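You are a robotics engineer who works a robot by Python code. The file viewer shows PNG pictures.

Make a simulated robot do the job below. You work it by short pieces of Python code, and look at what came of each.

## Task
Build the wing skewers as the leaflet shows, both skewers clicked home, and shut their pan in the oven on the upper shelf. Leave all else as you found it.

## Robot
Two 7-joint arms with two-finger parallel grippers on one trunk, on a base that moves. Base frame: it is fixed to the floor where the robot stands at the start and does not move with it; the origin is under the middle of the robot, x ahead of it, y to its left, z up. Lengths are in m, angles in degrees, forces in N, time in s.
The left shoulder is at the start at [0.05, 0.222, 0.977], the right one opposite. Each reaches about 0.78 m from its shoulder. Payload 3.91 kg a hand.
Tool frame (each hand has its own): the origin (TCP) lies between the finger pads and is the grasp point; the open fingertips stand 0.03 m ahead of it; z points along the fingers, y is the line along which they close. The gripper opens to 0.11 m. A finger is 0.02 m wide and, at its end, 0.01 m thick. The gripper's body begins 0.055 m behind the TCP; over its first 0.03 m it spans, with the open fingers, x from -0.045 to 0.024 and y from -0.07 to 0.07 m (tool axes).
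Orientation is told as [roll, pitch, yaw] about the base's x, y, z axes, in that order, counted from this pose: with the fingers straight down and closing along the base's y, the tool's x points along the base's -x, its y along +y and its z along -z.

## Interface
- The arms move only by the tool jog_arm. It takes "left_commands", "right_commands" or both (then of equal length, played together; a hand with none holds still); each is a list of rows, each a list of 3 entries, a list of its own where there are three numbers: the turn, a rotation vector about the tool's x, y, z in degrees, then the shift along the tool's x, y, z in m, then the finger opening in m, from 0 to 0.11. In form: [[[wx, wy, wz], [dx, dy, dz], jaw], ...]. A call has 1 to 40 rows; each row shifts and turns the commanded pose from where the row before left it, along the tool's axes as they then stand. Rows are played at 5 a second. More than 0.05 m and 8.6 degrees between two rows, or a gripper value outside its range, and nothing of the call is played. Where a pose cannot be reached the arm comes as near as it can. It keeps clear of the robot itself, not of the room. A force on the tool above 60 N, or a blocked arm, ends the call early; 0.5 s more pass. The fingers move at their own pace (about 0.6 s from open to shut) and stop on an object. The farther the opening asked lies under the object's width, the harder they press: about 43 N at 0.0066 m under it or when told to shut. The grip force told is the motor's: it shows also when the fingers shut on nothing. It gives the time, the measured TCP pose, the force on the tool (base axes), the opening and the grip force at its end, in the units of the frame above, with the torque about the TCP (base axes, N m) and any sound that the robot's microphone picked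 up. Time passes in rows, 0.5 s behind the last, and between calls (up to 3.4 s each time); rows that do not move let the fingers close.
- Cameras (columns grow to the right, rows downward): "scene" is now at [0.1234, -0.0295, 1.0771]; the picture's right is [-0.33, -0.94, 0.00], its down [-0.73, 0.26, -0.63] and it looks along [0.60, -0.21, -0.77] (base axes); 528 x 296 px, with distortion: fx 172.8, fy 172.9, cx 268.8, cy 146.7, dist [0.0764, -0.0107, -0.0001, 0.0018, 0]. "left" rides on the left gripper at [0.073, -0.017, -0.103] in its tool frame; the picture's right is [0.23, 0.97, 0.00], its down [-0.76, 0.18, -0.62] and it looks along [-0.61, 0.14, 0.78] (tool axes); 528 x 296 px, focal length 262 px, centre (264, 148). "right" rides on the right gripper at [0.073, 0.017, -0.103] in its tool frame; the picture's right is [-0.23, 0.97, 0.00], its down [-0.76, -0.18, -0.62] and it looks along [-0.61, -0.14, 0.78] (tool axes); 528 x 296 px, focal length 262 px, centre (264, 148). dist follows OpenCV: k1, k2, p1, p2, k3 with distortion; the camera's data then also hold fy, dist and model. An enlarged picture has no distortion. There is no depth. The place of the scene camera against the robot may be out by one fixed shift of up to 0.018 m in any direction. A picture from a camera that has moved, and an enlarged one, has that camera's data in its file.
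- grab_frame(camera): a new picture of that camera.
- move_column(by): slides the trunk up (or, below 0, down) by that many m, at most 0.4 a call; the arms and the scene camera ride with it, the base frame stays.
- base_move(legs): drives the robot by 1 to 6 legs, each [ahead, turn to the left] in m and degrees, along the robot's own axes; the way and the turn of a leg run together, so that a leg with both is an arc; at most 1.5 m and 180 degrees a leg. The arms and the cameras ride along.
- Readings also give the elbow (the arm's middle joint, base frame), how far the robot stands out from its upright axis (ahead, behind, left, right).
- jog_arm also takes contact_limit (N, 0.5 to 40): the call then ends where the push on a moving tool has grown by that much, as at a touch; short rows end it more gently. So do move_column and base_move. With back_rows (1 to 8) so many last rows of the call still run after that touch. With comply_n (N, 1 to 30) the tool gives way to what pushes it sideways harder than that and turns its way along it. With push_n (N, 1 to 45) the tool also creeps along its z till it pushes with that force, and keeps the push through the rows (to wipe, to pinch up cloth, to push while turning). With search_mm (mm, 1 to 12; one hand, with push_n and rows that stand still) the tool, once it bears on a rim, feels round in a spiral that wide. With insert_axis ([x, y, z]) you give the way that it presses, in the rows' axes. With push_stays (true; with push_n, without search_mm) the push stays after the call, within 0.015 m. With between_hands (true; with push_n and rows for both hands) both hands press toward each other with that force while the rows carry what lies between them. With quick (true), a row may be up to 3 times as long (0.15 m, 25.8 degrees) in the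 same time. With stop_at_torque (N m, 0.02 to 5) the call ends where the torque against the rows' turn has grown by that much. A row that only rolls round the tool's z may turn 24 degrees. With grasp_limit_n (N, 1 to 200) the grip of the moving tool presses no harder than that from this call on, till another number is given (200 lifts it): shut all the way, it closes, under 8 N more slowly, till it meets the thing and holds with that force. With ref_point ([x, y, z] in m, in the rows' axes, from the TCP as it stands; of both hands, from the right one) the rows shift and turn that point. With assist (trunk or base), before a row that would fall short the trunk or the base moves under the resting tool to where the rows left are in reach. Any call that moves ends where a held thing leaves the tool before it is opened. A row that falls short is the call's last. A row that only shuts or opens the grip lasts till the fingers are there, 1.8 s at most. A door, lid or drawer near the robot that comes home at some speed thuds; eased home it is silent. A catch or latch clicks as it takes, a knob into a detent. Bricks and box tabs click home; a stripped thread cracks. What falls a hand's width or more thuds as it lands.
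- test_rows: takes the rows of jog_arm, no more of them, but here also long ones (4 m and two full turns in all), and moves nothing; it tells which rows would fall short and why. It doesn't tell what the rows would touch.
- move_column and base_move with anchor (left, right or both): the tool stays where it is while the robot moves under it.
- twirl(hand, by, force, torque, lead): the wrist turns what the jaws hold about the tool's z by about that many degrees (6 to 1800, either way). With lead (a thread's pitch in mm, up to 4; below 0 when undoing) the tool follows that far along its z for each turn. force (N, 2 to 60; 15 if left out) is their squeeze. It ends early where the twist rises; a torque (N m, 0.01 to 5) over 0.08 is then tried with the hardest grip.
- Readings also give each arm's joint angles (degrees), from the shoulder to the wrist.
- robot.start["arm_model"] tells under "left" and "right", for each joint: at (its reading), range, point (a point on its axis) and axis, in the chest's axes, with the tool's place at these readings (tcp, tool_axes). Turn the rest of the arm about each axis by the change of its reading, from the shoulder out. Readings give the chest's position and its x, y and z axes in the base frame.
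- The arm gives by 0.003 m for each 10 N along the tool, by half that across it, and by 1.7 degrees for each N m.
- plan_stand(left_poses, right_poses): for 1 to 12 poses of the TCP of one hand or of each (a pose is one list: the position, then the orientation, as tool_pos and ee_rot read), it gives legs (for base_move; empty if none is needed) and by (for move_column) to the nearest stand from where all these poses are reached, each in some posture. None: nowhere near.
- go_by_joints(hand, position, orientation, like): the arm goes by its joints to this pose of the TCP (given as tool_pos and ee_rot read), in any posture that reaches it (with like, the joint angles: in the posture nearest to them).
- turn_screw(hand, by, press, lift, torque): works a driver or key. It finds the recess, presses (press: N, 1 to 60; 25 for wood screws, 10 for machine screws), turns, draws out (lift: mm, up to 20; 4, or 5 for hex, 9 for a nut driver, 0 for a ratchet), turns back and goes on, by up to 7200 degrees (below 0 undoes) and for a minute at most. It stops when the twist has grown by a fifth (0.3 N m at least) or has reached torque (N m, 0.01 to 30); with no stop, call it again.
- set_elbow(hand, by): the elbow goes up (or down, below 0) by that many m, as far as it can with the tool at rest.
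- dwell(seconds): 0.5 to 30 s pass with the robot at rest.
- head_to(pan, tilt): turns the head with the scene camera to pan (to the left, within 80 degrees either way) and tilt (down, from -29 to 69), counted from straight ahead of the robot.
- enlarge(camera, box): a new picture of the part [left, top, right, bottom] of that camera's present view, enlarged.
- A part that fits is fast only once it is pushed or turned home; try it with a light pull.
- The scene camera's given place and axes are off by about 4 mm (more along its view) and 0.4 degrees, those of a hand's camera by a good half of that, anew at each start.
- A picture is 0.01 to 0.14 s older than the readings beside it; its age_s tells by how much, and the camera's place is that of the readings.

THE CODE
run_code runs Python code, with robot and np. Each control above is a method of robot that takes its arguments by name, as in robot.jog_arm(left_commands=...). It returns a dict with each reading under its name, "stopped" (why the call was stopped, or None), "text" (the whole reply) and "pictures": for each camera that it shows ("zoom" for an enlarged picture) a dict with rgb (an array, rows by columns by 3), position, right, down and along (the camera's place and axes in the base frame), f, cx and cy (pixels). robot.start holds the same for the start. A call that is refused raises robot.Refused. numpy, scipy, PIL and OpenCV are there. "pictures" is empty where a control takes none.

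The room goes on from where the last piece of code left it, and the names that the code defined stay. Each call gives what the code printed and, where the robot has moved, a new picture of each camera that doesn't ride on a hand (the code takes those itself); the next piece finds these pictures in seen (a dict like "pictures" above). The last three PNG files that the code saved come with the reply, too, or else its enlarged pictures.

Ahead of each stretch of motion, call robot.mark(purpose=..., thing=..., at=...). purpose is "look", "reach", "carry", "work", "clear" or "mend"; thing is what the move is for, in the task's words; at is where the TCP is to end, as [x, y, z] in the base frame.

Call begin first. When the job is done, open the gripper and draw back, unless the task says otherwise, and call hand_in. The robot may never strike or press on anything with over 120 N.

Request:
begin()

```text
The code runs in /workdir/runs/start0.
time: 0.0
left_tool_pos: [0.3965, -0.0749, 1.0008]
left_ee_rot: [0.0, 0.0, 0.1]
left_contact_force: [-0.3, -0.1, -1.3]
left_torque: [0.02, 0.0, 0.0]
left_width: 0.1101
left_grasp_force: 0.0
left_joint angles: [105.7, -5.3, -67.0, 69.6, 98.3, -115.2, 80.0]
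left_elbow: [0.3303, 0.1783, 1.0651]
right_tool_pos: [0.2606, -0.3685, 0.6109]
right_ee_rot: [0.0, 0.0, 0.1]
right_contact_force: [0.2, 0.5, 0.8]
right_torque: [0.01, 0.0, -0.02]
right_width: 0.1098
right_grasp_force: 0.0
right_joint angles: [-29.8, 65.5, 3.4, 123.9, 56.1, -80.1, 29.6]
right_elbow: [0.007, -0.4936, 0.8593]
trunk travel left (down, up): [-0.219, 0.263]
robot x, y, heading: [-0.0004, 0.002, -0.2]
stands out: [0.442, 0.293, 0.293, 0.566]
chest position: [0.0008, 0.0, 0.9775]
chest axes: [[1.0, 0.0, 0.0], [0.0, 1.0, 0.0], [0.0, 0.0, 1.0]]
head pan, tilt: [-19.5, 50.8]
at 0 s; pictures: scene
```

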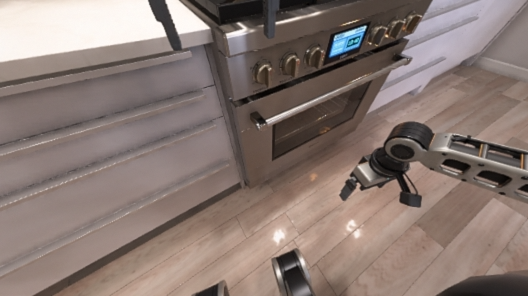

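```python
from PIL import Image
import json
print(robot.start.keys())
print(robot.start['text'])
print(robot.start['arm_model'])
def save(p,name,s=2):
    im=Image.fromarray(p['rgb'])
    if s!=1: im=im.resize((im.width*s,im.height*s),Image.LANCZOS)
    im.save(name)
def info(p): return {k:v for k,v in p.items() if k!='rgb'}
for c in ['scene','left','right']:
    r=robot.grab_frame(camera=c)
    p=r['pictures'][c]; print(info(p)); save(p,c+'.png')
```

```text
dict_keys(['stopped', 'text', 'time', 'left_tool_pos', 'left_ee_rot', 'left_contact_force', 'left_torque', 'left_width', 'left_grasp_force', 'left_joint angles', 'left_elbow', 'right_tool_pos', 'right_ee_rot', 'right_contact_force', 'right_torque', 'right_width', 'right_grasp_force', 'right_joint angles', 'right_elbow', 'trunk travel left (down, up)', 'robot x, y, heading', 'stands out', 'chest position', 'chest axes', 'head pan, tilt', 'pictures', 'arm_model'])
time: 0.0
left_tool_pos: [0.3965, -0.0749, 1.0008]
left_ee_rot: [0.0, 0.0, 0.1]
left_contact_force: [-0.3, -0.1, -1.3]
left_torque: [0.02, 0.0, 0.0]
left_width: 0.1101
left_grasp_force: 0.0
left_joint angles: [105.7, -5.3, -67.0, 69.6, 98.3, -115.2, 80.0]
left_elbow: [0.3303, 0.1783, 1.0651]
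right_tool_pos: [0.2606, -0.3685, 0.6109]
right_ee_rot: [0.0, 0.0, 0.1]
right_contact_force: [0.2, 0.5, 0.8]
right_torque: [0.01, 0.0, -0.02]
right_width: 0.1098
right_grasp_force: 0.0
right_joint angles: [-29.8, 65.5, 3.4, 123.9, 56.1, -80.1, 29.6]
right_elbow: [0.007, -0.4936, 0.8593]
trunk travel left (down, up): [-0.219, 0.263]
robot x, y, heading: [-0.0004, 0.002, -0.2]
stands out: [0.442, 0.293, 0.293, 0.566]
chest position: [0.0008, 0.0, 0.9775]
chest axes: [[1.0, 0.0, 0.0], [0.0, 1.0, 0.0], [0.0, 0.0, 1.0]]
head pan, tilt: [-19.5, 50.8]
{'left': {'at': [105.75, -5.26, -67.01, 69.57, 98.29, -115.17, 79.95], 'range': [[-66.0, 170.0], [-23.0, 147.0], [-147.0, 147.0], [2.0, 144.0], [-164.0, 164.0], [-115.0, 115.0], [-172.0, 172.0]], 'point': [[0.05, 0.1578, 0.0], [0.05, 0.2222, 0.0], [0.1356, 0.2141, 0.0241], [0.3315, 0.1766, 0.0875], [0.3654, 0.0992, 0.1293], [0.3966, -0.0753, 0.2125], [0.3965, -0.0753, 0.1575]], 'axis': [[0.0, -1.0, 0.0], [-0.2714, 0.0, 0.9625], [-0.9584, 0.0916, -0.2703], [0.2154, -0.3889, -0.8957], [-0.1591, 0.8911, -0.4251], [-0.9845, -0.1755, 0.0005], [0.0005, -0.0001, 1.0]], 'slides': [False, False, False, False, False, False, False], 'tcp': [0.3965, -0.0753, 0.0225], 'tool_axes': [[-1.0, -0.0011, 0.0005], [-0.0011, 1.0, 0.0001], [-0.0005, 0.0001, -1.0]]}, 'right': {'at': [-29.77, 65.55, 3.43, 123.91, 56.15, -80.13, 29.6], 'range': [[-66.0, 170.0], [-23.0, 147.0], [-147.0, 147.0], [2.0, 144.0], [-164.0, 164.0], [-115.0, 115.0], [-172.0, 172.0]], 'point': [[0.05, -0.1578, 0.0], [0.05, -0.2222, 0.0], [0.0317, -0.3035, -0.0321], [0.0067, -0.4936, -0.1159], [0.0922, -0.4641, -0.1427], [0.2599, -0.3687, -0.1763], [0.2599, -0.3687, -0.2313]], 'axis': [[0.0, -1.0, 0.0], [-0.8681, 0.0, 0.4965], [-0.2055, -0.9103, -0.3593], [0.3991, -0.4132, 0.8185], [0.8562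, 0.4873, -0.1715], [0.4947, -0.8691, 0.0006], [0.0001, -0.0006, -1.0]], 'slides': [False, False, False, False, False, False, False], 'tcp': [0.2599, -0.3688, -0.3663], 'tool_axes': [[-1.0, -0.0009, -0.0001], [-0.0009, 1.0, -0.0006], [0.0001, -0.0006, -1.0]]}}
{'position': array([ 0.1234, -0.0295,  1.0771]), 'right': array([-0.334 , -0.9426,  0.    ]), 'down': array([-0.73  ,  0.2587, -0.6326]), 'along': array([ 0.5963, -0.2113, -0.7744]), 'f': 172.8, 'cx': 268.8, 'cy': 146.7, 'fy': 172.9, 'dist': array([ 0.0764, -0.0107, -0.0001,  0.0018,  0.    ]), 'model': 'radial', 'age_s': 0.033}
{'position': array([ 0.3231, -0.0912,  1.1025]), 'right': array([-2.276e-01,  9.738e-01,  1.000e-04]), 'down': array([0.7618, 0.1779, 0.6229]), 'along': array([ 0.6066,  0.1419, -0.7824]), 'f': 261.9, 'cx': 264.0, 'cy': 148.0, 'age_s': 0.029}
{'position': array([ 0.1878, -0.3516,  0.7136]), 'right': array([ 2.256e-01,  9.742e-01, -1.000e-04]), 'down': array([ 0.7626, -0.1767,  0.6223]), 'along': array([ 0.6062, -0.1405, -0.7828]), 'f': 261.9, 'cx': 264.0, 'cy': 148.0, 'age_s': 0.05}
at 0 s; pictures: scene.png, left.png, right.png
```

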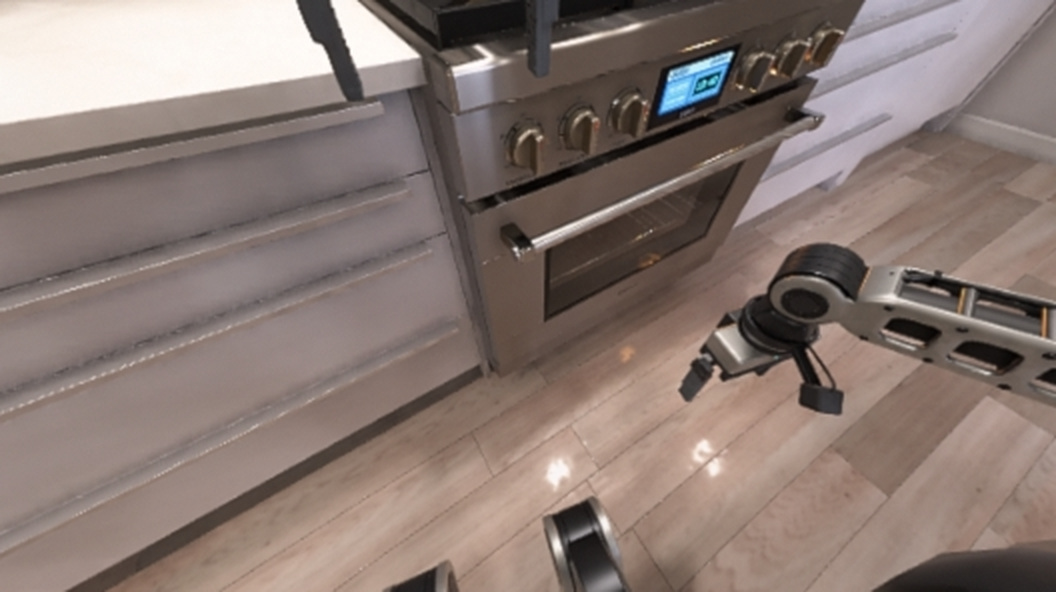

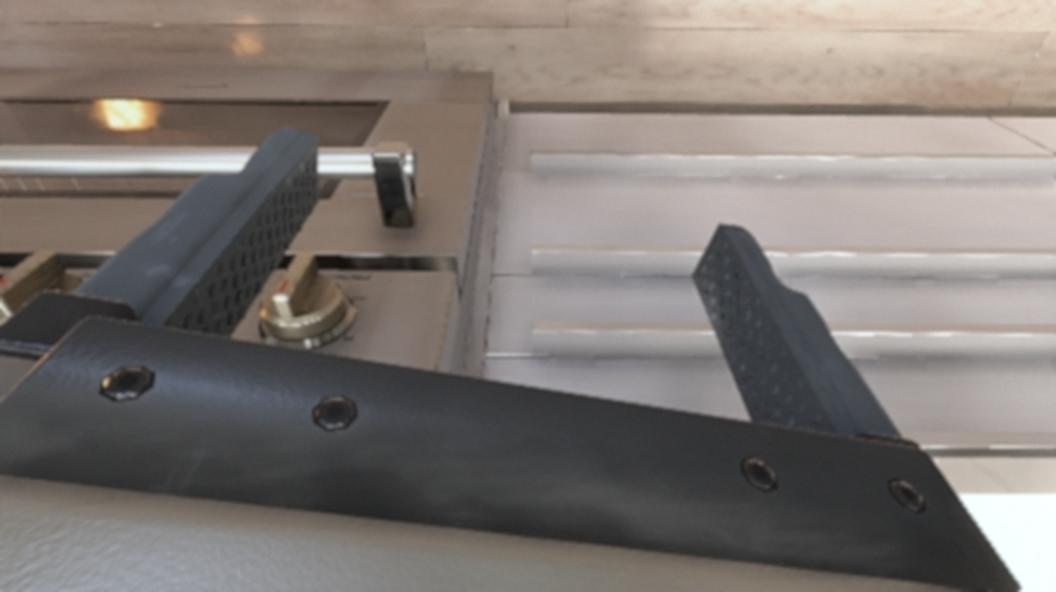

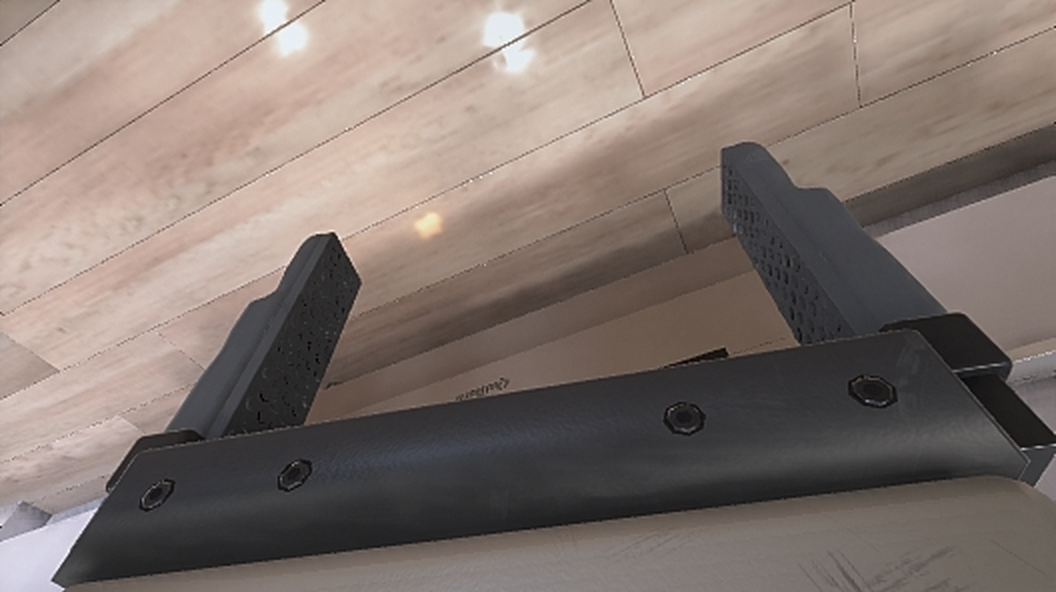

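```python
robot.mark(purpose="look",thing="leaflet, skewers and pan",at=[0.3965,-0.0749,1.0008])
r=robot.head_to(pan=15,tilt=15)
print(r['text'])
p=robot.grab_frame(camera='scene')['pictures']['scene']; print(info(p)); save(p,'scene.png',3)
```

```text
time: 1.4
left_tool_pos: [0.3965, -0.0749, 1.0008]
left_ee_rot: [0.0, 0.0, 0.1]
left_contact_force: [0.2, 0.1, -0.8]
left_torque: [-0.03, 0.02, -0.03]
left_width: 0.1101
left_grasp_force: 0.1
left_joint angles: [105.7, -5.3, -67.0, 69.6, 98.3, -115.2, 80.0]
left_elbow: [0.3303, 0.1783, 1.0651]
right_tool_pos: [0.2606, -0.3685, 0.6109]
right_ee_rot: [0.0, 0.0, 0.0]
right_contact_force: [0.1, -0.6, 0.3]
right_torque: [0.0, 0.04, -0.02]
right_width: 0.1098
right_grasp_force: 0.0
right_joint angles: [-29.8, 65.5, 3.4, 123.9, 56.1, -80.1, 29.6]
right_elbow: [0.007, -0.4936, 0.8593]
trunk travel left (down, up): [-0.219, 0.263]
robot x, y, heading: [-0.0004, 0.002, -0.2]
stands out: [0.442, 0.293, 0.293, 0.566]
chest position: [0.0008, 0.0, 0.9775]
chest axes: [[1.0, 0.0, 0.0], [0.0, 1.0, 0.0], [0.0, 0.0, 1.0]]
head pan, tilt: [15.0, 14.9]
{'position': array([0.1482, 0.029 , 1.1418]), 'right': array([ 0.2591, -0.9658,  0.    ]), 'down': array([-0.2491, -0.0668, -0.9662]), 'along': array([ 0.9332,  0.2504, -0.2579]), 'f': 172.8, 'cx': 268.8, 'cy': 146.7, 'fy': 172.9, 'dist': array([ 0.0764, -0.0107, -0.0001,  0.0018,  0.    ]), 'model': 'radial', 'age_s': 0.052}
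at 1 s; pictures: scene, scene.png
```

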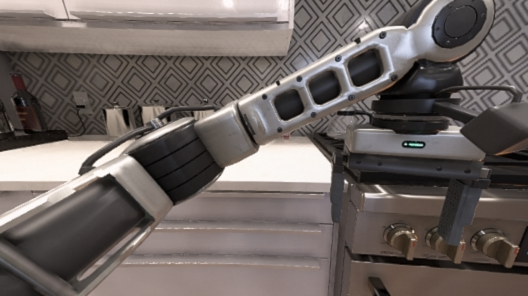

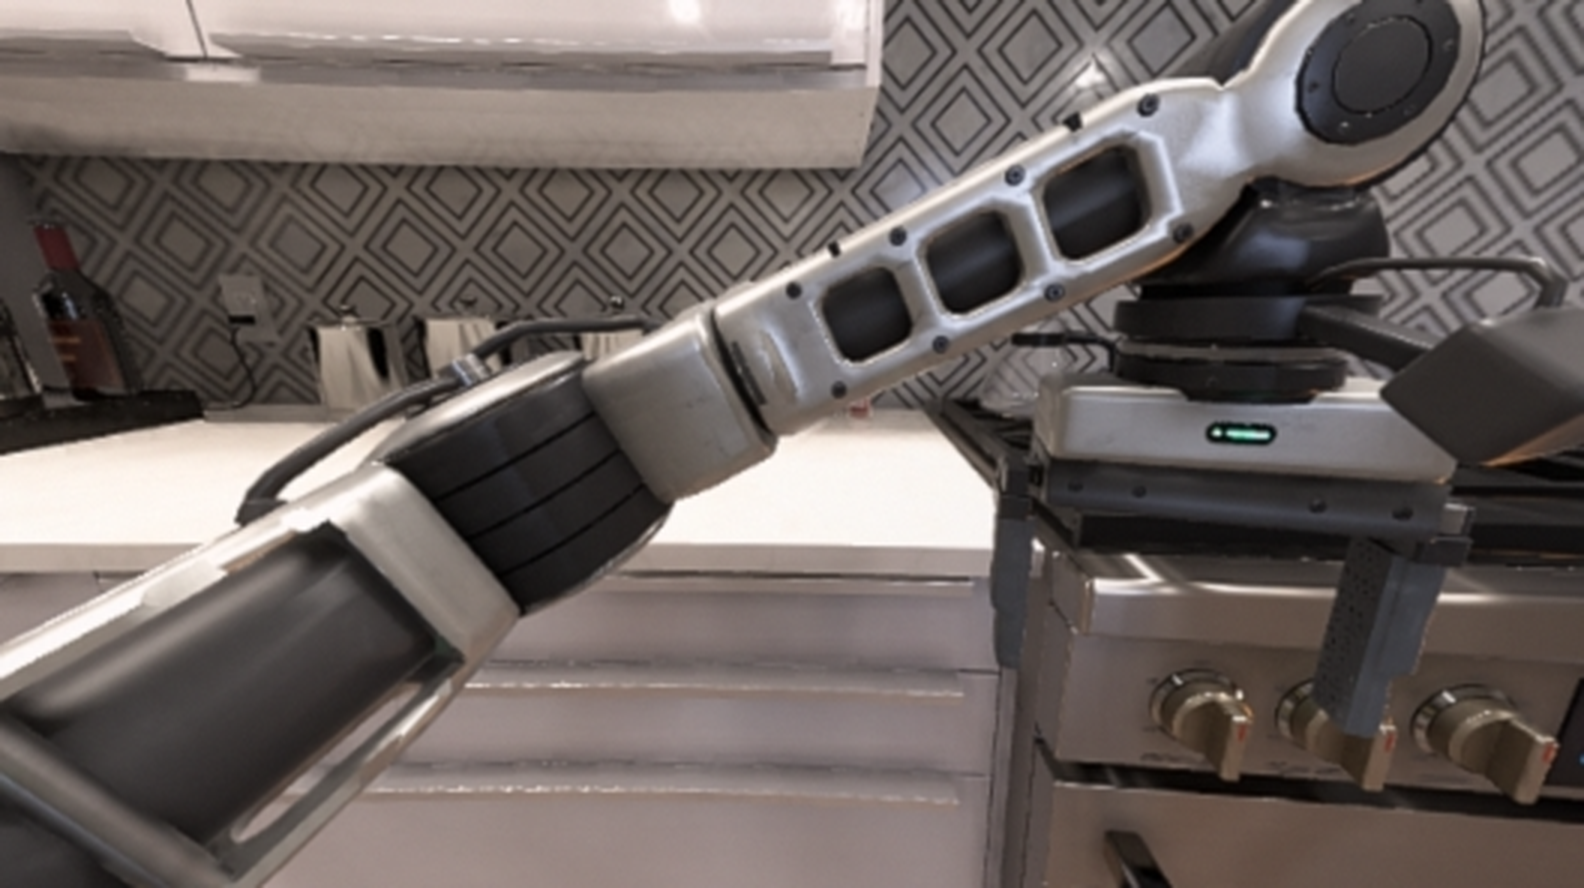

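```python
r=robot.head_to(pan=-65,tilt=15)
p=robot.grab_frame(camera='scene')['pictures']['scene']; print(info(p)); save(p,'scene.png',3)
```

```text
{'position': array([ 0.0872, -0.1015,  1.1418]), 'right': array([-0.9068, -0.4215,  0.    ]), 'down': array([-0.1088,  0.2342, -0.9661]), 'along': array([ 0.4072, -0.8761, -0.2582]), 'f': 172.8, 'cx': 268.8, 'cy': 146.7, 'fy': 172.9, 'dist': array([ 0.0764, -0.0107, -0.0001,  0.0018,  0.    ]), 'model': 'radial', 'age_s': 0.048}
at 3 s; pictures: scene, scene.png
```

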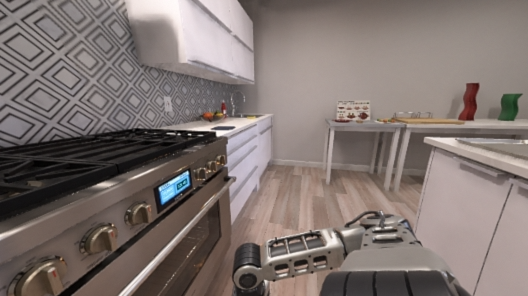

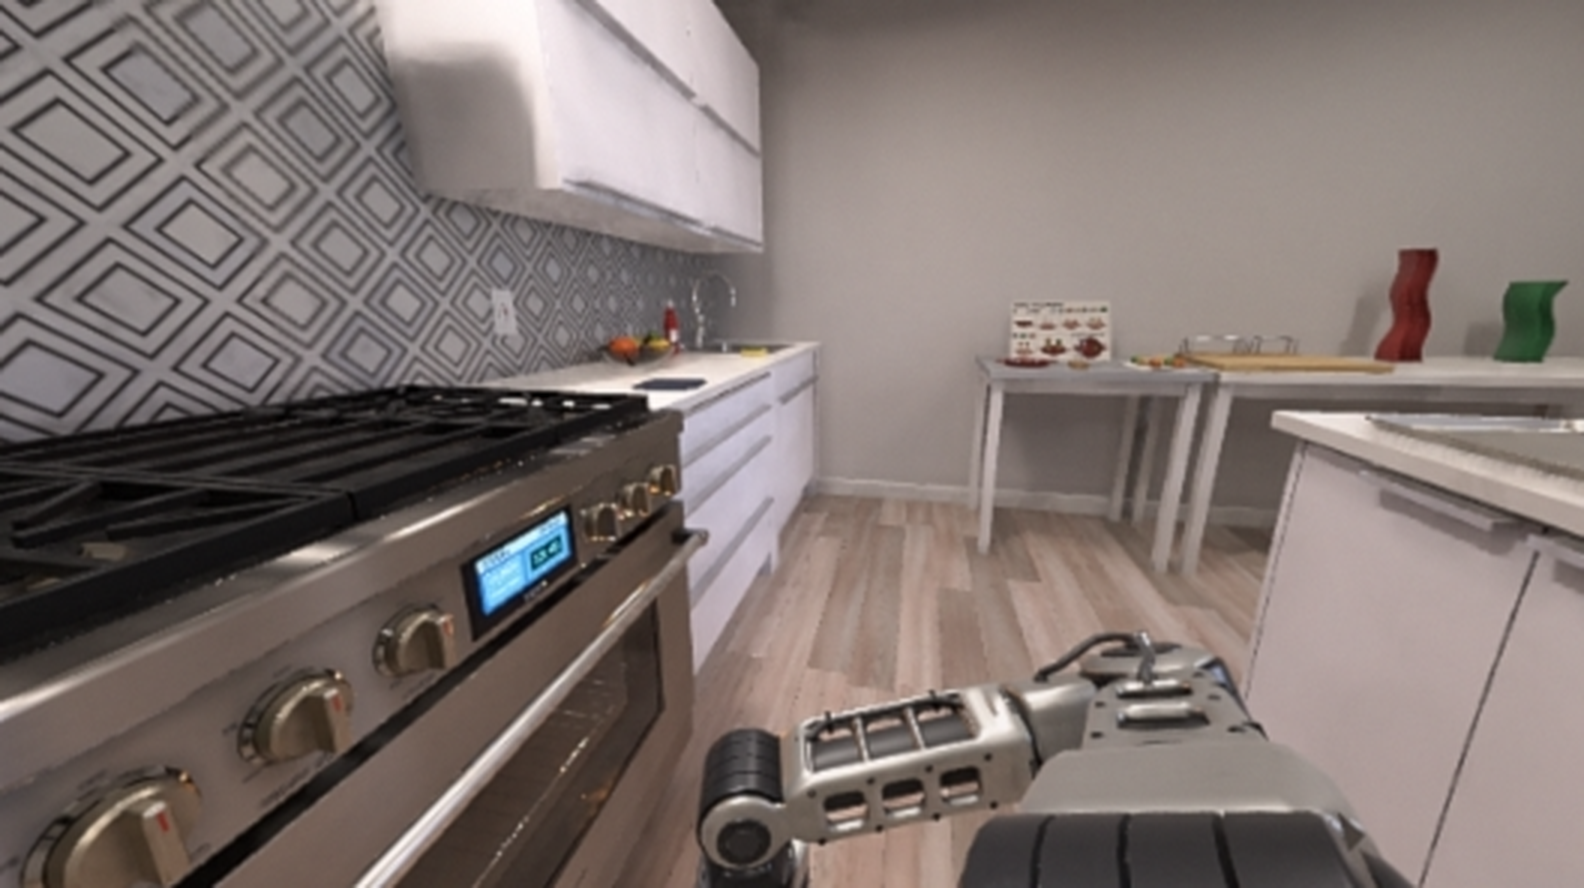

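```python
P_far=p
z=robot.enlarge(camera='scene',box=[320,85,420,141])['pictures']['zoom']; print(info(z), z['rgb'].shape); save(z,'z1.png',2)
z=robot.enlarge(camera='scene',box=[332,95,377,125])['pictures']['zoom']; print(info(z), z['rgb'].shape); save(z,'z2.png',2)
z=robot.enlarge(camera='scene',box=[300,70,528,210])['pictures']['zoom']; print(info(z), z['rgb'].shape); save(z,'z3.png',2)
```

```text
{'position': array([ 0.0872, -0.1015,  1.1418]), 'right': array([-0.9068, -0.4215,  0.    ]), 'down': array([-0.1088,  0.2342, -0.9661]), 'along': array([ 0.4072, -0.8761, -0.2582]), 'f': 926.8, 'cx': -256.3, 'cy': 325.1, 'age_s': 0.048} (296, 528, 3)
{'position': array([ 0.0872, -0.1015,  1.1418]), 'right': array([-0.9068, -0.4215,  0.    ]), 'down': array([-0.1088,  0.2342, -0.9661]), 'along': array([ 0.4072, -0.8761, -0.2582]), 'f': 1722.0, 'cx': -567.8, 'cy': 505.8, 'age_s': 0.048} (296, 528, 3)
{'position': array([ 0.0872, -0.1015,  1.1418]), 'right': array([-0.9068, -0.4215,  0.    ]), 'down': array([-0.1088,  0.2342, -0.9661]), 'along': array([ 0.4072, -0.8761, -0.2582]), 'f': 371.4, 'cx': -19.6, 'cy': 161.8, 'age_s': 0.048} (296, 528, 3)
at 3 s; pictures: z1.png, z2.png, z3.png
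```

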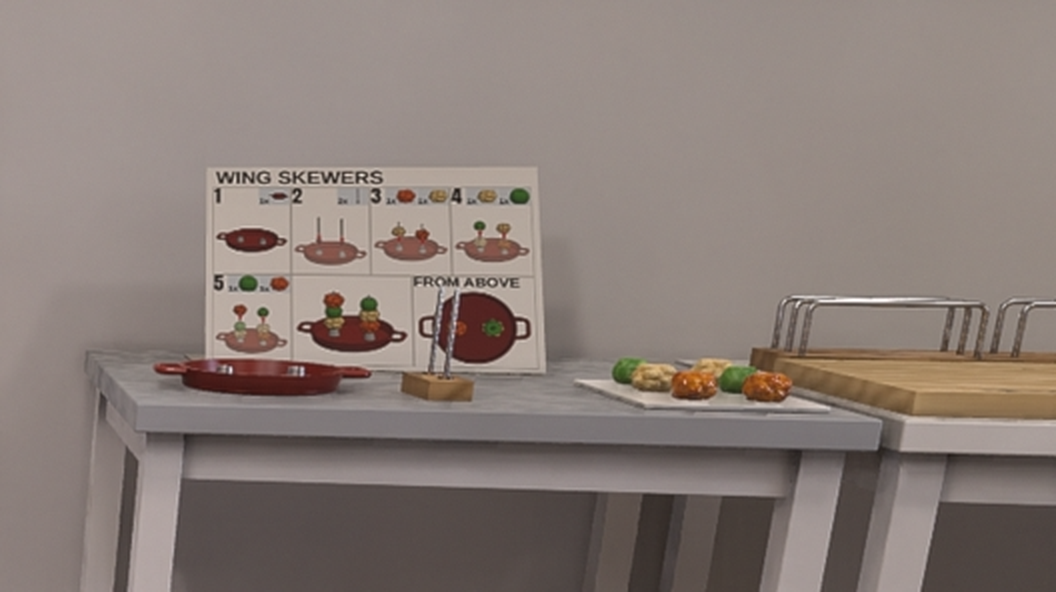

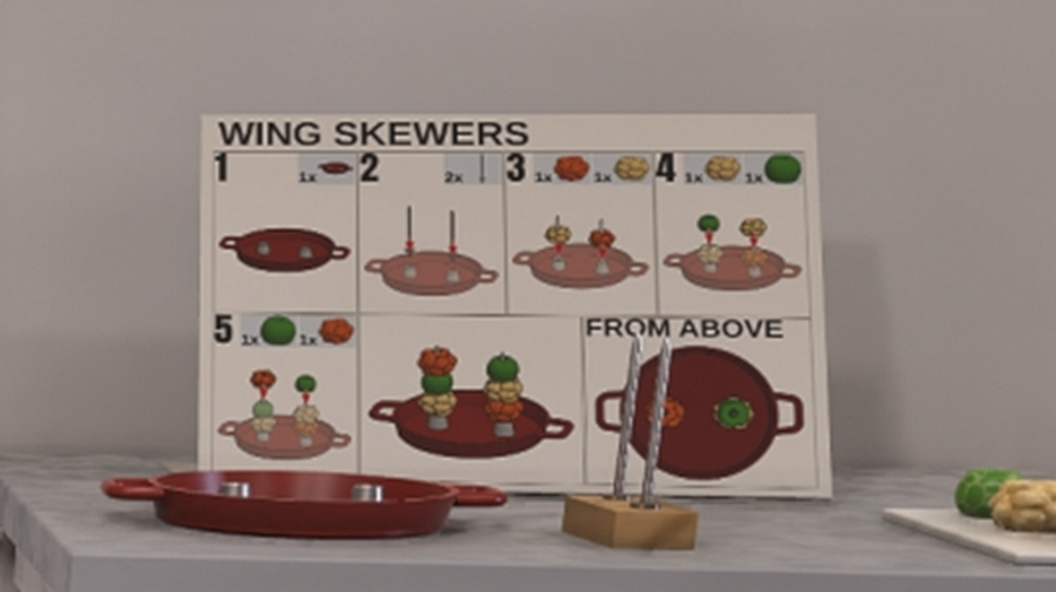

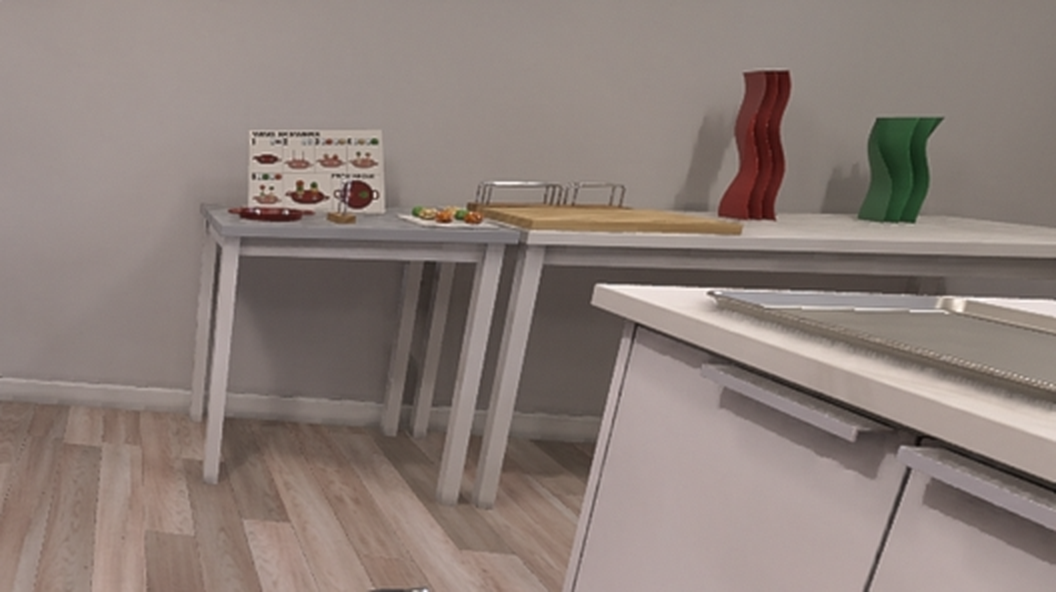

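```python
import cv2
from scipy.spatial.transform import Rotation as Rot
np.set_printoptions(precision=4,suppress=True,linewidth=160)
def ray(p,u,v):
    if 'dist' in p:
        K=np.array([[p['f'],0,p['cx']],[0,p['fy'],p['cy']],[0,0,1]])
        x,y=cv2.undistortPointsIter(np.array([[[u,v]]],float),K,np.array(p['dist']),None,None,(3,100,1e-9))[0,0]
    else:
        x,y=(u-p['cx'])/p['f'],(v-p['cy'])/p['f']
    d=np.array(p['along'])+x*np.array(p['right'])+y*np.array(p['down'])
    return np.array(p['position']),d/np.linalg.norm(d)
def hit(p,u,v,val,ax=2):
    o,d=ray(p,u,v); return o+d*(val-o[ax])/d[ax]
def proj(p,X):
    X=np.atleast_2d(X)-p['position']
    c=np.stack([X@p['right'],X@p['down'],X@p['along']],1)
    if 'dist' in p:
        K=np.array([[p['f'],0,p['cx']],[0,p['fy'],p['cy']],[0,0,1]])
        return cv2.projectPoints(c,np.zeros(3),np.zeros(3),K,np.array(p['dist']))[0][:,0]
    return np.stack([p['cx']+p['f']*c[:,0]/c[:,2],p['cy']+p['f']*c[:,1]/c[:,2]],1)
def tri(obs):
    A=np.zeros((3,3));b=np.zeros(3);rs=[]
    for p,u,v in obs:
        o,d=ray(p,u,v);M=np.eye(3)-np.outer(d,d);A+=M;b+=M@o;rs.append((o,M))
    X=np.linalg.solve(A,b)
    return X,[round(float(np.linalg.norm(M@(X-o))),4) for o,M in rs]
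Z3=z
for n,(u,v) in dict(legFL=(211,483),legFR=(448,503),legBL=(197,421),legBR=(390,435),t2FL=(484,507),wall=(50,403)).items():
    print(n,hit(Z3,u/2,v/2,0))
yT=hit(Z3,211/2,483/2,0)[1]
for n,(u,v) in dict(topFL=(221,226),topFR=(519,232)).items(): print(n,hit(Z3,u/2,v/2,yT+0.02,1))
for n,(u,v) in dict(isl=(596,285),isl2=(1050,420)).items(): print(n,hit(Z3,u/2,v/2,0.92))
P0=robot.start['pictures']['scene']
for n,(u,v) in dict(ovenL=(497,375),ovenR=(712,258),kick=(480,372),kick2=(120,585)).items(): print(n,hit(P0,u/2,v/2,0))
print('counter',hit(P_far,820/3,343/3,0.92),hit(P_far,690/3,405/3,0.92),hit(P0,0,125/2,0.92),hit(P0,210,58/2,0.92))
print(tri([(P0,818/2,121/2),(P_far,703/3,538/3)]))
Z_far=robot.enlarge(camera='scene',box=[320,85,420,141])['pictures']['zoom']
Z_far2=robot.enlarge(camera='scene',box=[332,95,377,125])['pictures']['zoom']
Z_far3=robot.enlarge(camera='scene',box=[355,103,405,131])['pictures']['zoom']; save(Z_far3,'z1.png',2)
```

```text
legFL [ 0.2795 -2.4753  0.    ]
legFR [-0.4095 -2.6474  0.    ]
legBL [ 0.3975 -3.0071  0.    ]
legBR [-0.2898 -3.1736  0.    ]
t2FL [-0.5067 -2.6648  0.    ]
wall [ 0.9927 -2.9497  0.    ]
topFL [ 0.319  -2.4553  0.8488]
topFR [-0.4153 -2.4553  0.8739]
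isl [-0.2995 -1.4331  0.92  ]
isl2 [-0.4544 -0.9479  0.92  ]
ovenL [ 0.6648 -0.0764  0.    ]
ovenR [ 0.8877 -1.0944  0.    ]
kick [ 0.6948 -0.0253  0.    ]
kick2 [0.469 0.848 0.   ]
counter [ 1.2376 -2.7531  0.92  ] [ 0.7967 -1.0178  0.92  ] [0.5613 0.2863 0.92  ] [ 0.6419 -0.0605  0.92  ]
(array([ 0.6414, -0.8307,  0.7144]), [0.002, 0.002])
at 3 s; pictures: z1.png
```

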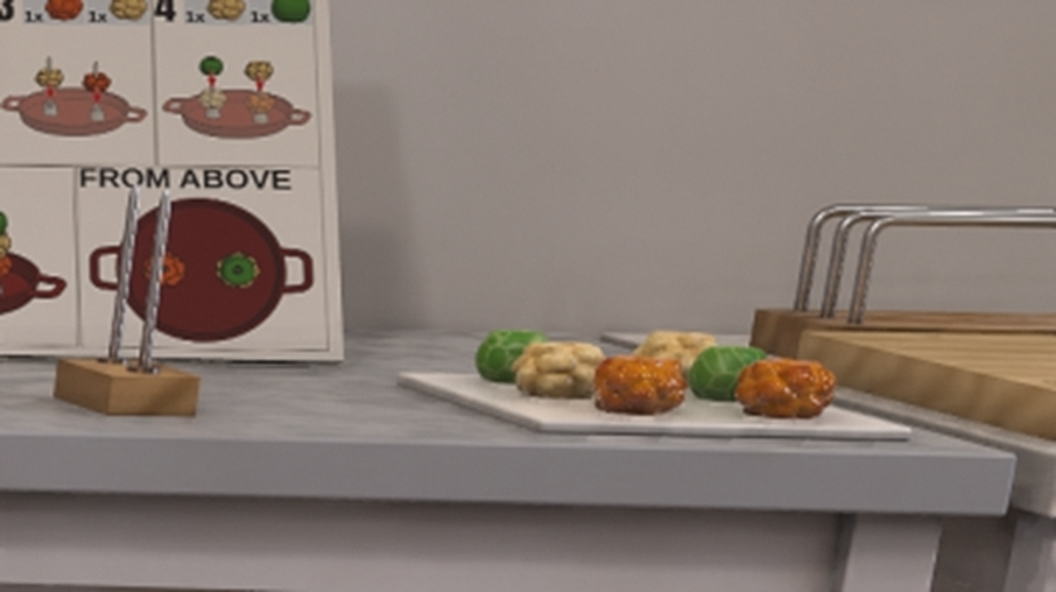

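```python
def zoom(cam,box,name=None,s=2):
    z=robot.enlarge(camera=cam,box=[int(round(b)) for b in box])['pictures']['zoom']
    if name: save(z,name,s)
    return z
def grab(cam,name=None,s=2):
    p=robot.grab_frame(camera=cam)['pictures'][cam]
    if name: save(p,name,s)
    return p
Zo1=zoom('scene',[90,165,290,296],'z1.png')
Zo2=zoom('scene',[160,120,290,200],'z2.png')
Zo3=zoom('scene',[330,125,528,296],'z3.png')
for z in (Zo1,Zo2,Zo3): print(info(z))
```

```text
{'position': array([ 0.0872, -0.1015,  1.1418]), 'right': array([-0.9068, -0.4215,  0.    ]), 'down': array([-0.1088,  0.2342, -0.9661]), 'along': array([ 0.4072, -0.8761, -0.2582]), 'f': 409.2, 'cx': 438.9, 'cy': -41.1, 'age_s': 0.048}
{'position': array([ 0.0872, -0.1015,  1.1418]), 'right': array([-0.9068, -0.4215,  0.    ]), 'down': array([-0.1088,  0.2342, -0.9661]), 'along': array([ 0.4072, -0.8761, -0.2582]), 'f': 644.7, 'cx': 422.6, 'cy': 99.1, 'age_s': 0.048}
{'position': array([ 0.0872, -0.1015,  1.1418]), 'right': array([-0.9068, -0.4215,  0.    ]), 'down': array([-0.1088,  0.2342, -0.9661]), 'along': array([ 0.4072, -0.8761, -0.2582]), 'f': 314.1, 'cx': 61.5, 'cy': 38.9, 'age_s': 0.048}
at 3 s; pictures: z1.png, z2.png, z3.png
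```

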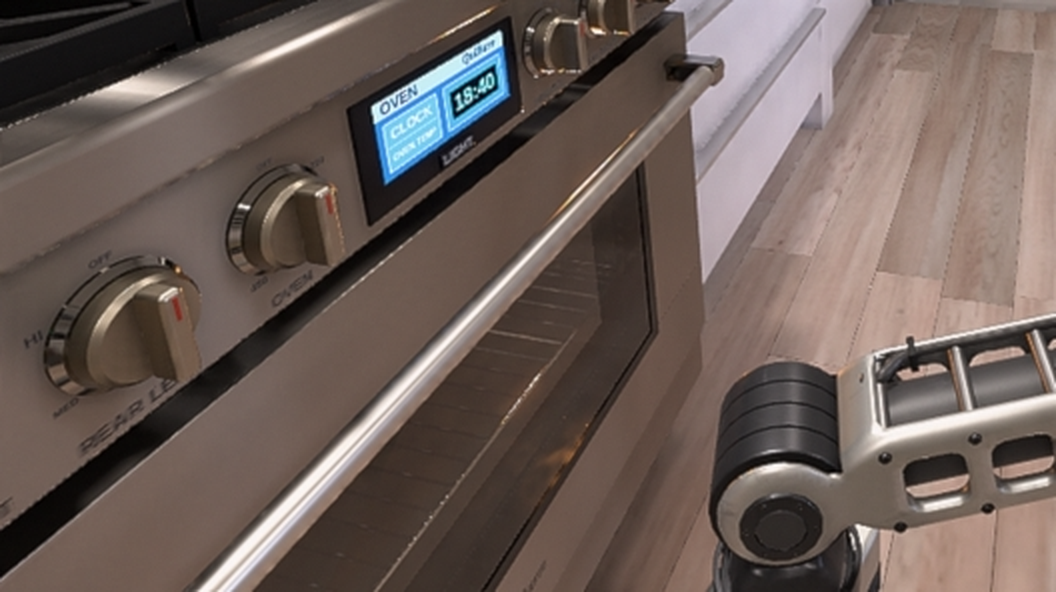

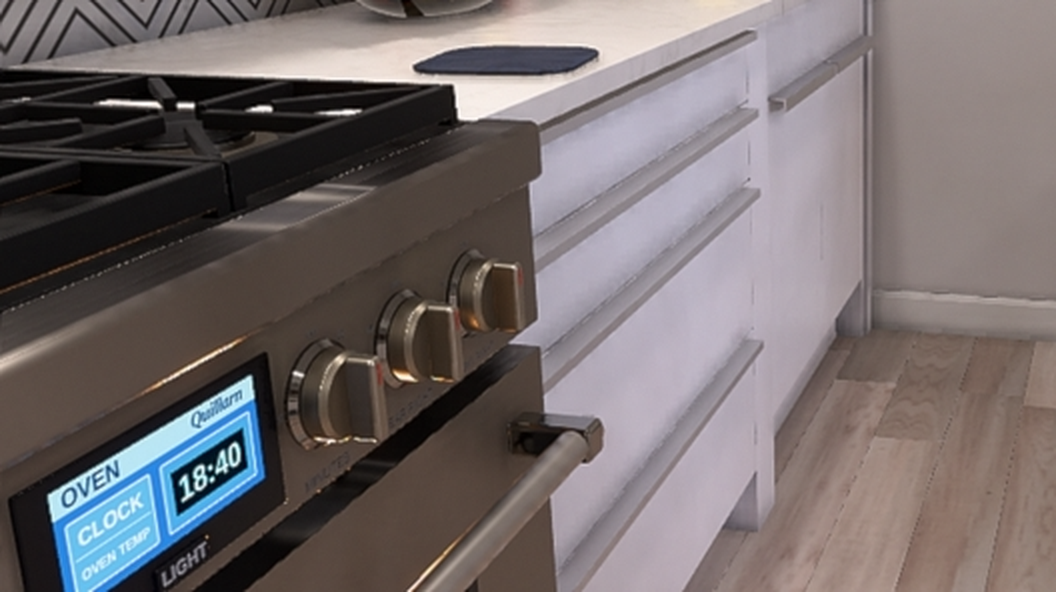

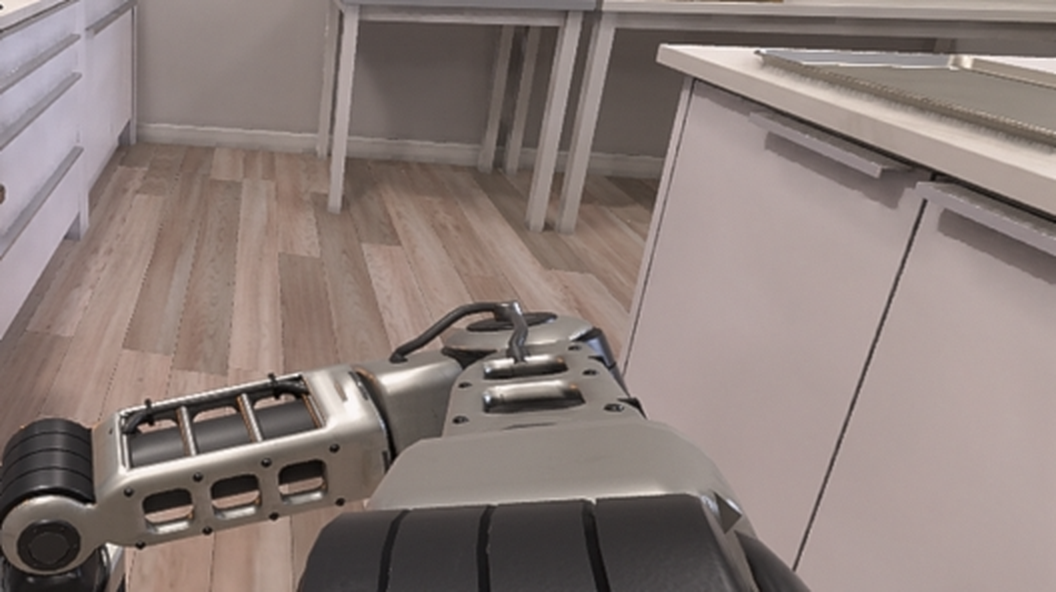

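```python
from scipy.optimize import least_squares
from scipy.spatial.transform import Slerp
AM=robot.start['arm_model']
R0=np.diag([-1.,1,-1])
def rpy2R(r): return Rot.from_euler('xyz',r,degrees=True).as_matrix()@R0
def R2rpy(R): return Rot.from_matrix(R@R0.T).as_euler('xyz',degrees=True)
def Rz(a): return Rot.from_euler('z',a,degrees=True).as_matrix()
def Ry(a): return Rot.from_euler('y',a,degrees=True).as_matrix()
def Rx(a): return Rot.from_euler('x',a,degrees=True).as_matrix()
def rod(a,t):
    K=np.array([[0,-a[2],a[1]],[a[2],0,-a[0]],[-a[1],a[0],0]]);return np.eye(3)+np.sin(t)*K+(1-np.cos(t))*K@K
_M={h:(np.array(AM[h]['at']),np.array(AM[h]['point']),np.array(AM[h]['axis'])/np.linalg.norm(AM[h]['axis'],axis=1)[:,None],np.array(AM[h]['tcp']),np.array(AM[h]['tool_axes']).T) for h in AM}
def fk(h,q):
    at,pt,ax,tcp,TA=_M[h];R=np.eye(3);t=np.zeros(3);pts=[]
    for i in range(7):
        pts.append(R@pt[i]+t)
        Ri=rod(ax[i],np.radians(q[i]-at[i]));t=t+R@(pt[i]-Ri@pt[i]);R=R@Ri
    return R@tcp+t,R@TA,np.array(pts)
def ik(h,p,R,q0,w=0.0004,elb=None):
    rg=np.array(AM[h]['range']);q0=np.clip(q0,rg[:,0]+.5,rg[:,1]-.5)
    def f(q):
        P,RR,pts=fk(h,q)
        e=[(P-p)*10,Rot.from_matrix(RR@R.T).as_rotvec()*3,(q-q0)*w]
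        if elb is not None: e.append((pts[3]-elb)*0.3)
        return np.concatenate(e)
    s=least_squares(f,q0,bounds=(rg[:,0],rg[:,1]),max_nfev=80)
    return s.x,np.linalg.norm(s.fun[:6])
def margin(h,q):
    rg=np.array(AM[h]['range']);return np.minimum(q-rg[:,0],rg[:,1]-q).min()
TH=13.5
def uv(X): return (Rz(-TH)@np.array(X,float).T).T
def xy(U): return (Rz(TH)@np.array(U,float).T).T
def state(): return robot.grab_frame(camera='scene')
s=state(); print(s.keys())
rng=np.random.default_rng(0)
def sols(h,p,R,n=14):
    rg=np.array(AM[h]['range']);out=[]
    for i in range(n):
        q,e=ik(h,np.array(p),R,rg.mean(1)+rng.uniform(-.35,.35,7)*(rg[:,1]-rg[:,0]))
        if e<0.02: out.append((margin(h,q),q))
    out.sort(key=lambda a:-a[0]);return out
for yaw in [0,45,90,-45,-90,-135,180]:
  for tilt in [0,35]:
    R=Rz(yaw)@Ry(tilt)@R0
    o=sols('right',[0.48,-0.05,-0.3],R,8)
    print(yaw,tilt,R[:,2].round(2),[(round(m),q.round().tolist(),fk('right',q)[2][3].round(2).tolist()) for m,q in o[:1]])
```

```text
dict_keys(['stopped', 'text', 'taken', 'pictures'])
0 0 [ 0.  0. -1.] [(39, [87.0, 16.0, -107.0, 79.0, -89.0, 72.0, -116.0], [0.34, -0.29, -0.02])]
0 35 [-0.57  0.   -0.82] [(9, [76.0, -7.0, -96.0, 21.0, -74.0, 106.0, -151.0], [0.33, -0.17, -0.07])]
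45 0 [ 0.  0. -1.] [(13, [56.0, 12.0, -60.0, 79.0, 52.0, -102.0, 9.0], [0.3, -0.27, -0.16])]
45 35 [-0.41 -0.41 -0.82] [(0, [76.0, -15.0, -98.0, 21.0, -96.0, 110.0, 172.0], [0.32, -0.13, -0.07])]
90 0 [ 0.  0. -1.] [(35, [79.0, 18.0, -94.0, 79.0, 81.0, -80.0, -27.0], [0.33, -0.29, -0.06])]
90 35 [-0.   -0.57 -0.82] [(15, [84.0, -6.0, -113.0, 57.0, 82.0, -100.0, -25.0], [0.34, -0.17, -0.04])]
-45 0 [ 0.  0. -1.] [(38, [82.0, 17.0, -100.0, 79.0, 85.0, -77.0, 108.0], [0.34, -0.29, -0.04])]
-45 35 [-0.41  0.41 -0.82] [(30, [72.0, 17.0, -85.0, 56.0, 111.0, -85.0, 80.0], [0.33, -0.29, -0.09])]
-90 0 [ 0.  0. -1.] [(31, [93.0, 14.0, -116.0, 79.0, -82.0, 66.0, -27.0], [0.34, -0.28, 0.01])]
-90 35 [-0.    0.57 -0.82] [(57, [68.0, 34.0, -85.0, 85.0, -83.0, 55.0, -48.0], [0.29, -0.37, -0.1])]
-135 0 [ 0.  0. -1.] [(31, [93.0, 14.0, -116.0, 79.0, -82.0, 65.0, 18.0], [0.34, -0.28, 0.01])]
-135 35 [ 0.41  0.41 -0.82] [(36, [70.0, 37.0, -93.0, 104.0, -128.0, 49.0, 33.0], [0.29, -0.38, -0.09])]
180 0 [ 0.  0. -1.] [(40, [85.0, 17.0, -103.0, 79.0, 88.0, -74.0, -116.0], [0.34, -0.29, -0.03])]
180 35 [ 0.57 -0.   -0.82] [(33, [64.0, 25.0, -88.0, 104.0, 30.0, -82.0, -97.0], [0.3, -0.33, -0.12])]
at 3 s; pictures: none, as the robot has not moved
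```

```python
LAST={'r':r}
def upd(r,show=True):
    LAST['r']=r
    if show: brief(r)
    return r
def brief(r):
    known=('time','left_','right_','trunk','robot x','stands','chest','head pan')
    print('t',r['time'],'stopped',r['stopped'],'base',r['robot x, y, heading'],'chest',r['chest position'])
    for h in ('left','right'):
        print(' ',h,np.array(r[h+'_tool_pos']),np.array(r[h+'_ee_rot']),'F',np.array(r[h+'_contact_force']),'T',np.array(r[h+'_torque']),'w',r[h+'_width'],'g',r[h+'_grasp_force'],'q',np.array(r[h+'_joint angles']).round())
    for l in r['text'].split('\n'):
        if not l.startswith(known) or 'mean' in l: print('  >',l)
def pose(h,r=None):
    r=r or LAST['r'];return np.array(r[h+'_tool_pos'],float),rpy2R(r[h+'_ee_rot'])
def chest(r=None):
    r=r or LAST['r'];return np.array(r['chest position'],float),np.array(r['chest axes'],float).T
JAW={'left':0.11,'right':0.11}
def dense(p0,Ra,j0,wps,blend=0.04):
    # waypoints (p,R,jaw) -> dense, corner-rounded path
    P=[np.array(p0)];RR=[Ra];J=[j0]
    for p,R,j in wps:
        P.append(np.array(p,float));RR.append(RR[-1] if R is None else R);J.append(J[-1] if j is None else j)
    L=[max(np.linalg.norm(P[i+1]-P[i]),np.degrees(Rot.from_matrix(RR[i].T@RR[i+1]).magnitude())*0.05/8.6,1e-4) for i in range(len(P)-1)]
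    S=np.r_[0,np.cumsum(L)];P=np.array(P);sl=Slerp(S,Rot.from_matrix(RR))
    lin=lambda s:np.array([np.interp(s,S,P[:,k]) for k in range(3)])
    def f(s):
        s=min(max(s,0),S[-1]);p=lin(s)
        for i in range(1,len(S)-1):
            b=min(blend,L[i-1]/2,L[i]/2)
            if b>1e-4 and abs(s-S[i])<b:
                t=(s-S[i]+b)/(2*b);p=(1-t)**2*lin(S[i]-b)+2*t*(1-t)*P[i]+t*t*lin(S[i]+b)
        return p,sl(s).as_matrix(),float(np.interp(s,S,J))
    return f,S[-1]
def prof(n):
    w=np.ones(n)
    if n>=6: w[0]=w[-1]=0.35;w[1]=w[-2]=0.75
    elif n>=3: w[0]=w[-1]=0.55
    return np.r_[0,np.cumsum(w)]/w.sum()
def nrows(L,step):
    n=1
    while np.diff(prof(n)).max()*L>step: n+=1
    return n
def poses2rows(ps):
    rows=[]
    for (p,R,_),(p2,R2,j) in zip(ps[:-1],ps[1:]):
        rows.append([Rot.from_matrix(R.T@R2).as_rotvec(degrees=True).tolist(),(R.T@(p2-p)).tolist(),float(np.clip(j,0,0.11))])
    return rows
def mk(step=0.045,blend=0.04,start=None,**hw):
    fs={h:dense(*((start or {}).get(h) or pose(h)),JAW[h],w,blend) for h,w in hw.items()}
    n=max(nrows(L,step) for f,L in fs.values())
    return {h+'_commands':poses2rows([f(s*L) for s in prof(n)]) for h,(f,L) in fs.items()}
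def play(c,show=True,**kw):
    r=robot.jog_arm(**c,**kw)
    for k,v in c.items(): JAW[k.split('_')[0]]=v[-1][2]
    return upd(r,show)
def test(c):
    t=robot.test_rows(**c);print({k:len(v) for k,v in c.items()},t['text']);return t
cp,cR=chest()
def C(p,R,j=None):
    cp,cR=chest();return (cp+cR@np.array(p),Rot.from_matrix(cR@R).as_matrix(),j)
def ready():
    return mk(step=0.049,right=[C([0.33,-0.30,-0.22],Rz(90)@R0),C([0.38,-0.20,-0.13],Rz(179)@R0,0.04)],left=[C([0.36,0.27,-0.15],Rz(100)@Ry(45)@R0,0.08)])
t=test(ready())
print(ik('left',np.array([0.36,0.27,-0.15]),Rz(100)@Ry(45)@R0,np.array(r['left_joint angles'])))
print(ik('right',np.array([0.38,-0.2,-0.13]),Rz(179)@R0,np.array([80,30,-100,90,88,-74,-116.])))
```

```text
{'right_commands': 24, 'left_commands': 24} every row is in reach
(array([  16.4492,   35.7938,   18.3444,  117.2898,   91.6231, -115.    ,  135.0597]), np.float64(0.0008125163299488553))
(array([ 100.3549,   53.7882,  -90.072 ,  117.9586,   99.3086,  -94.428 , -114.4676]), np.float64(0.00019991492179407224))
at 3 s; pictures: scene
```

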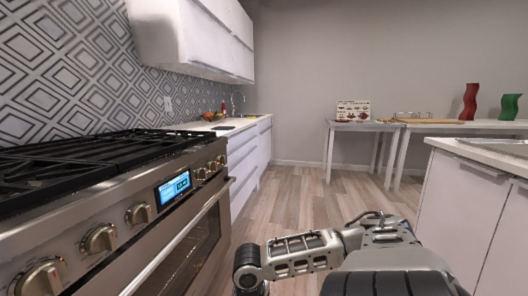

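```python
robot.mark(purpose="reach",thing="skewers",at=[0.38,-0.20,1.09])
upd(robot.move_column(by=0.24))
c=mk(step=0.049,right=[C([0.32,-0.30,-0.22],Rz(90)@R0),C([0.38,-0.20,-0.13],Rz(179)@R0,0.04)],left=[C([0.36,0.30,-0.13],R0,None)])
t=test(c)
if 'every row' in t['text']:
    r=play(c); print(r['stands out'],r['left_elbow'],r['right_elbow'])
```

```text
t 6.7 stopped None base [-0.0004, 0.002, -0.2] chest [-0.0003, 0.0005, 1.2194]
  left [ 0.3964 -0.0759  1.2384] [0.  0.  0.1] F [-0.3  0.2  1. ] T [0.03 0.   0.  ] w 0.1101 g 0.2 q [ 106.   -5.  -67.   70.   98. -115.   80.]
  right [ 0.2603 -0.369   0.851 ] [0. 0. 0.] F [ 0.  -0.8  0.1] T [ 0.01  0.01 -0.03] w 0.1098 g 0.1 q [-30.  65.   3. 124.  56. -80.  30.]
{'right_commands': 24, 'left_commands': 24} every row is in reach
t 12.1 stopped None base [-0.0004, 0.002, -0.2] chest [-0.0005, 0.0, 1.2185]
  left [0.3601 0.3014 1.091 ] [0. 0. 0.] F [-0.5  0.2  0.2] T [-0.01 -0.02 -0.02] w 0.1101 g 0.1 q [100.  73. -88. 120.  98. -98.  48.]
  right [ 0.3798 -0.1984  1.0889] [  0.1  -0.2 178.8] F [ 0.5 -0.1  0. ] T [ 0.   -0.01  0.03] w 0.0393 g 0.0 q [  85.   52.  -72.  118.   94. -104. -113.]
  > left joints allow a turn about the tool's z of: [220.0, -120.0]
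  > right joints allow a turn about the tool's z of: [280.0, -60.0]
[0.481, 0.293, 0.563, 0.51] [0.1525, 0.4968, 1.2363] [0.2469, -0.4455, 1.2082]
at 12 s; pictures: scene
```

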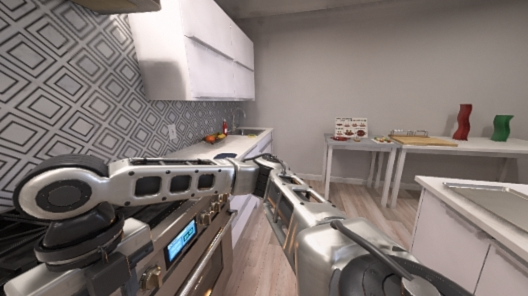

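```python
P_far2=grab('scene')
Zh1=zoom('scene',[318,105,406,155],'z1.png')
Zh2=zoom('scene',[310,120,470,220],'z2.png')
print(info(Zh1))
```

```text
{'position': array([ 0.0873, -0.1016,  1.383 ]), 'right': array([-0.9069, -0.4214,  0.    ]), 'down': array([-0.1089,  0.2342, -0.9661]), 'along': array([ 0.4071, -0.8761, -0.2583]), 'f': 1035.4, 'cx': -275.0, 'cy': 246.9, 'age_s': 0.037}
at 12 s; pictures: z1.png, z2.png
```

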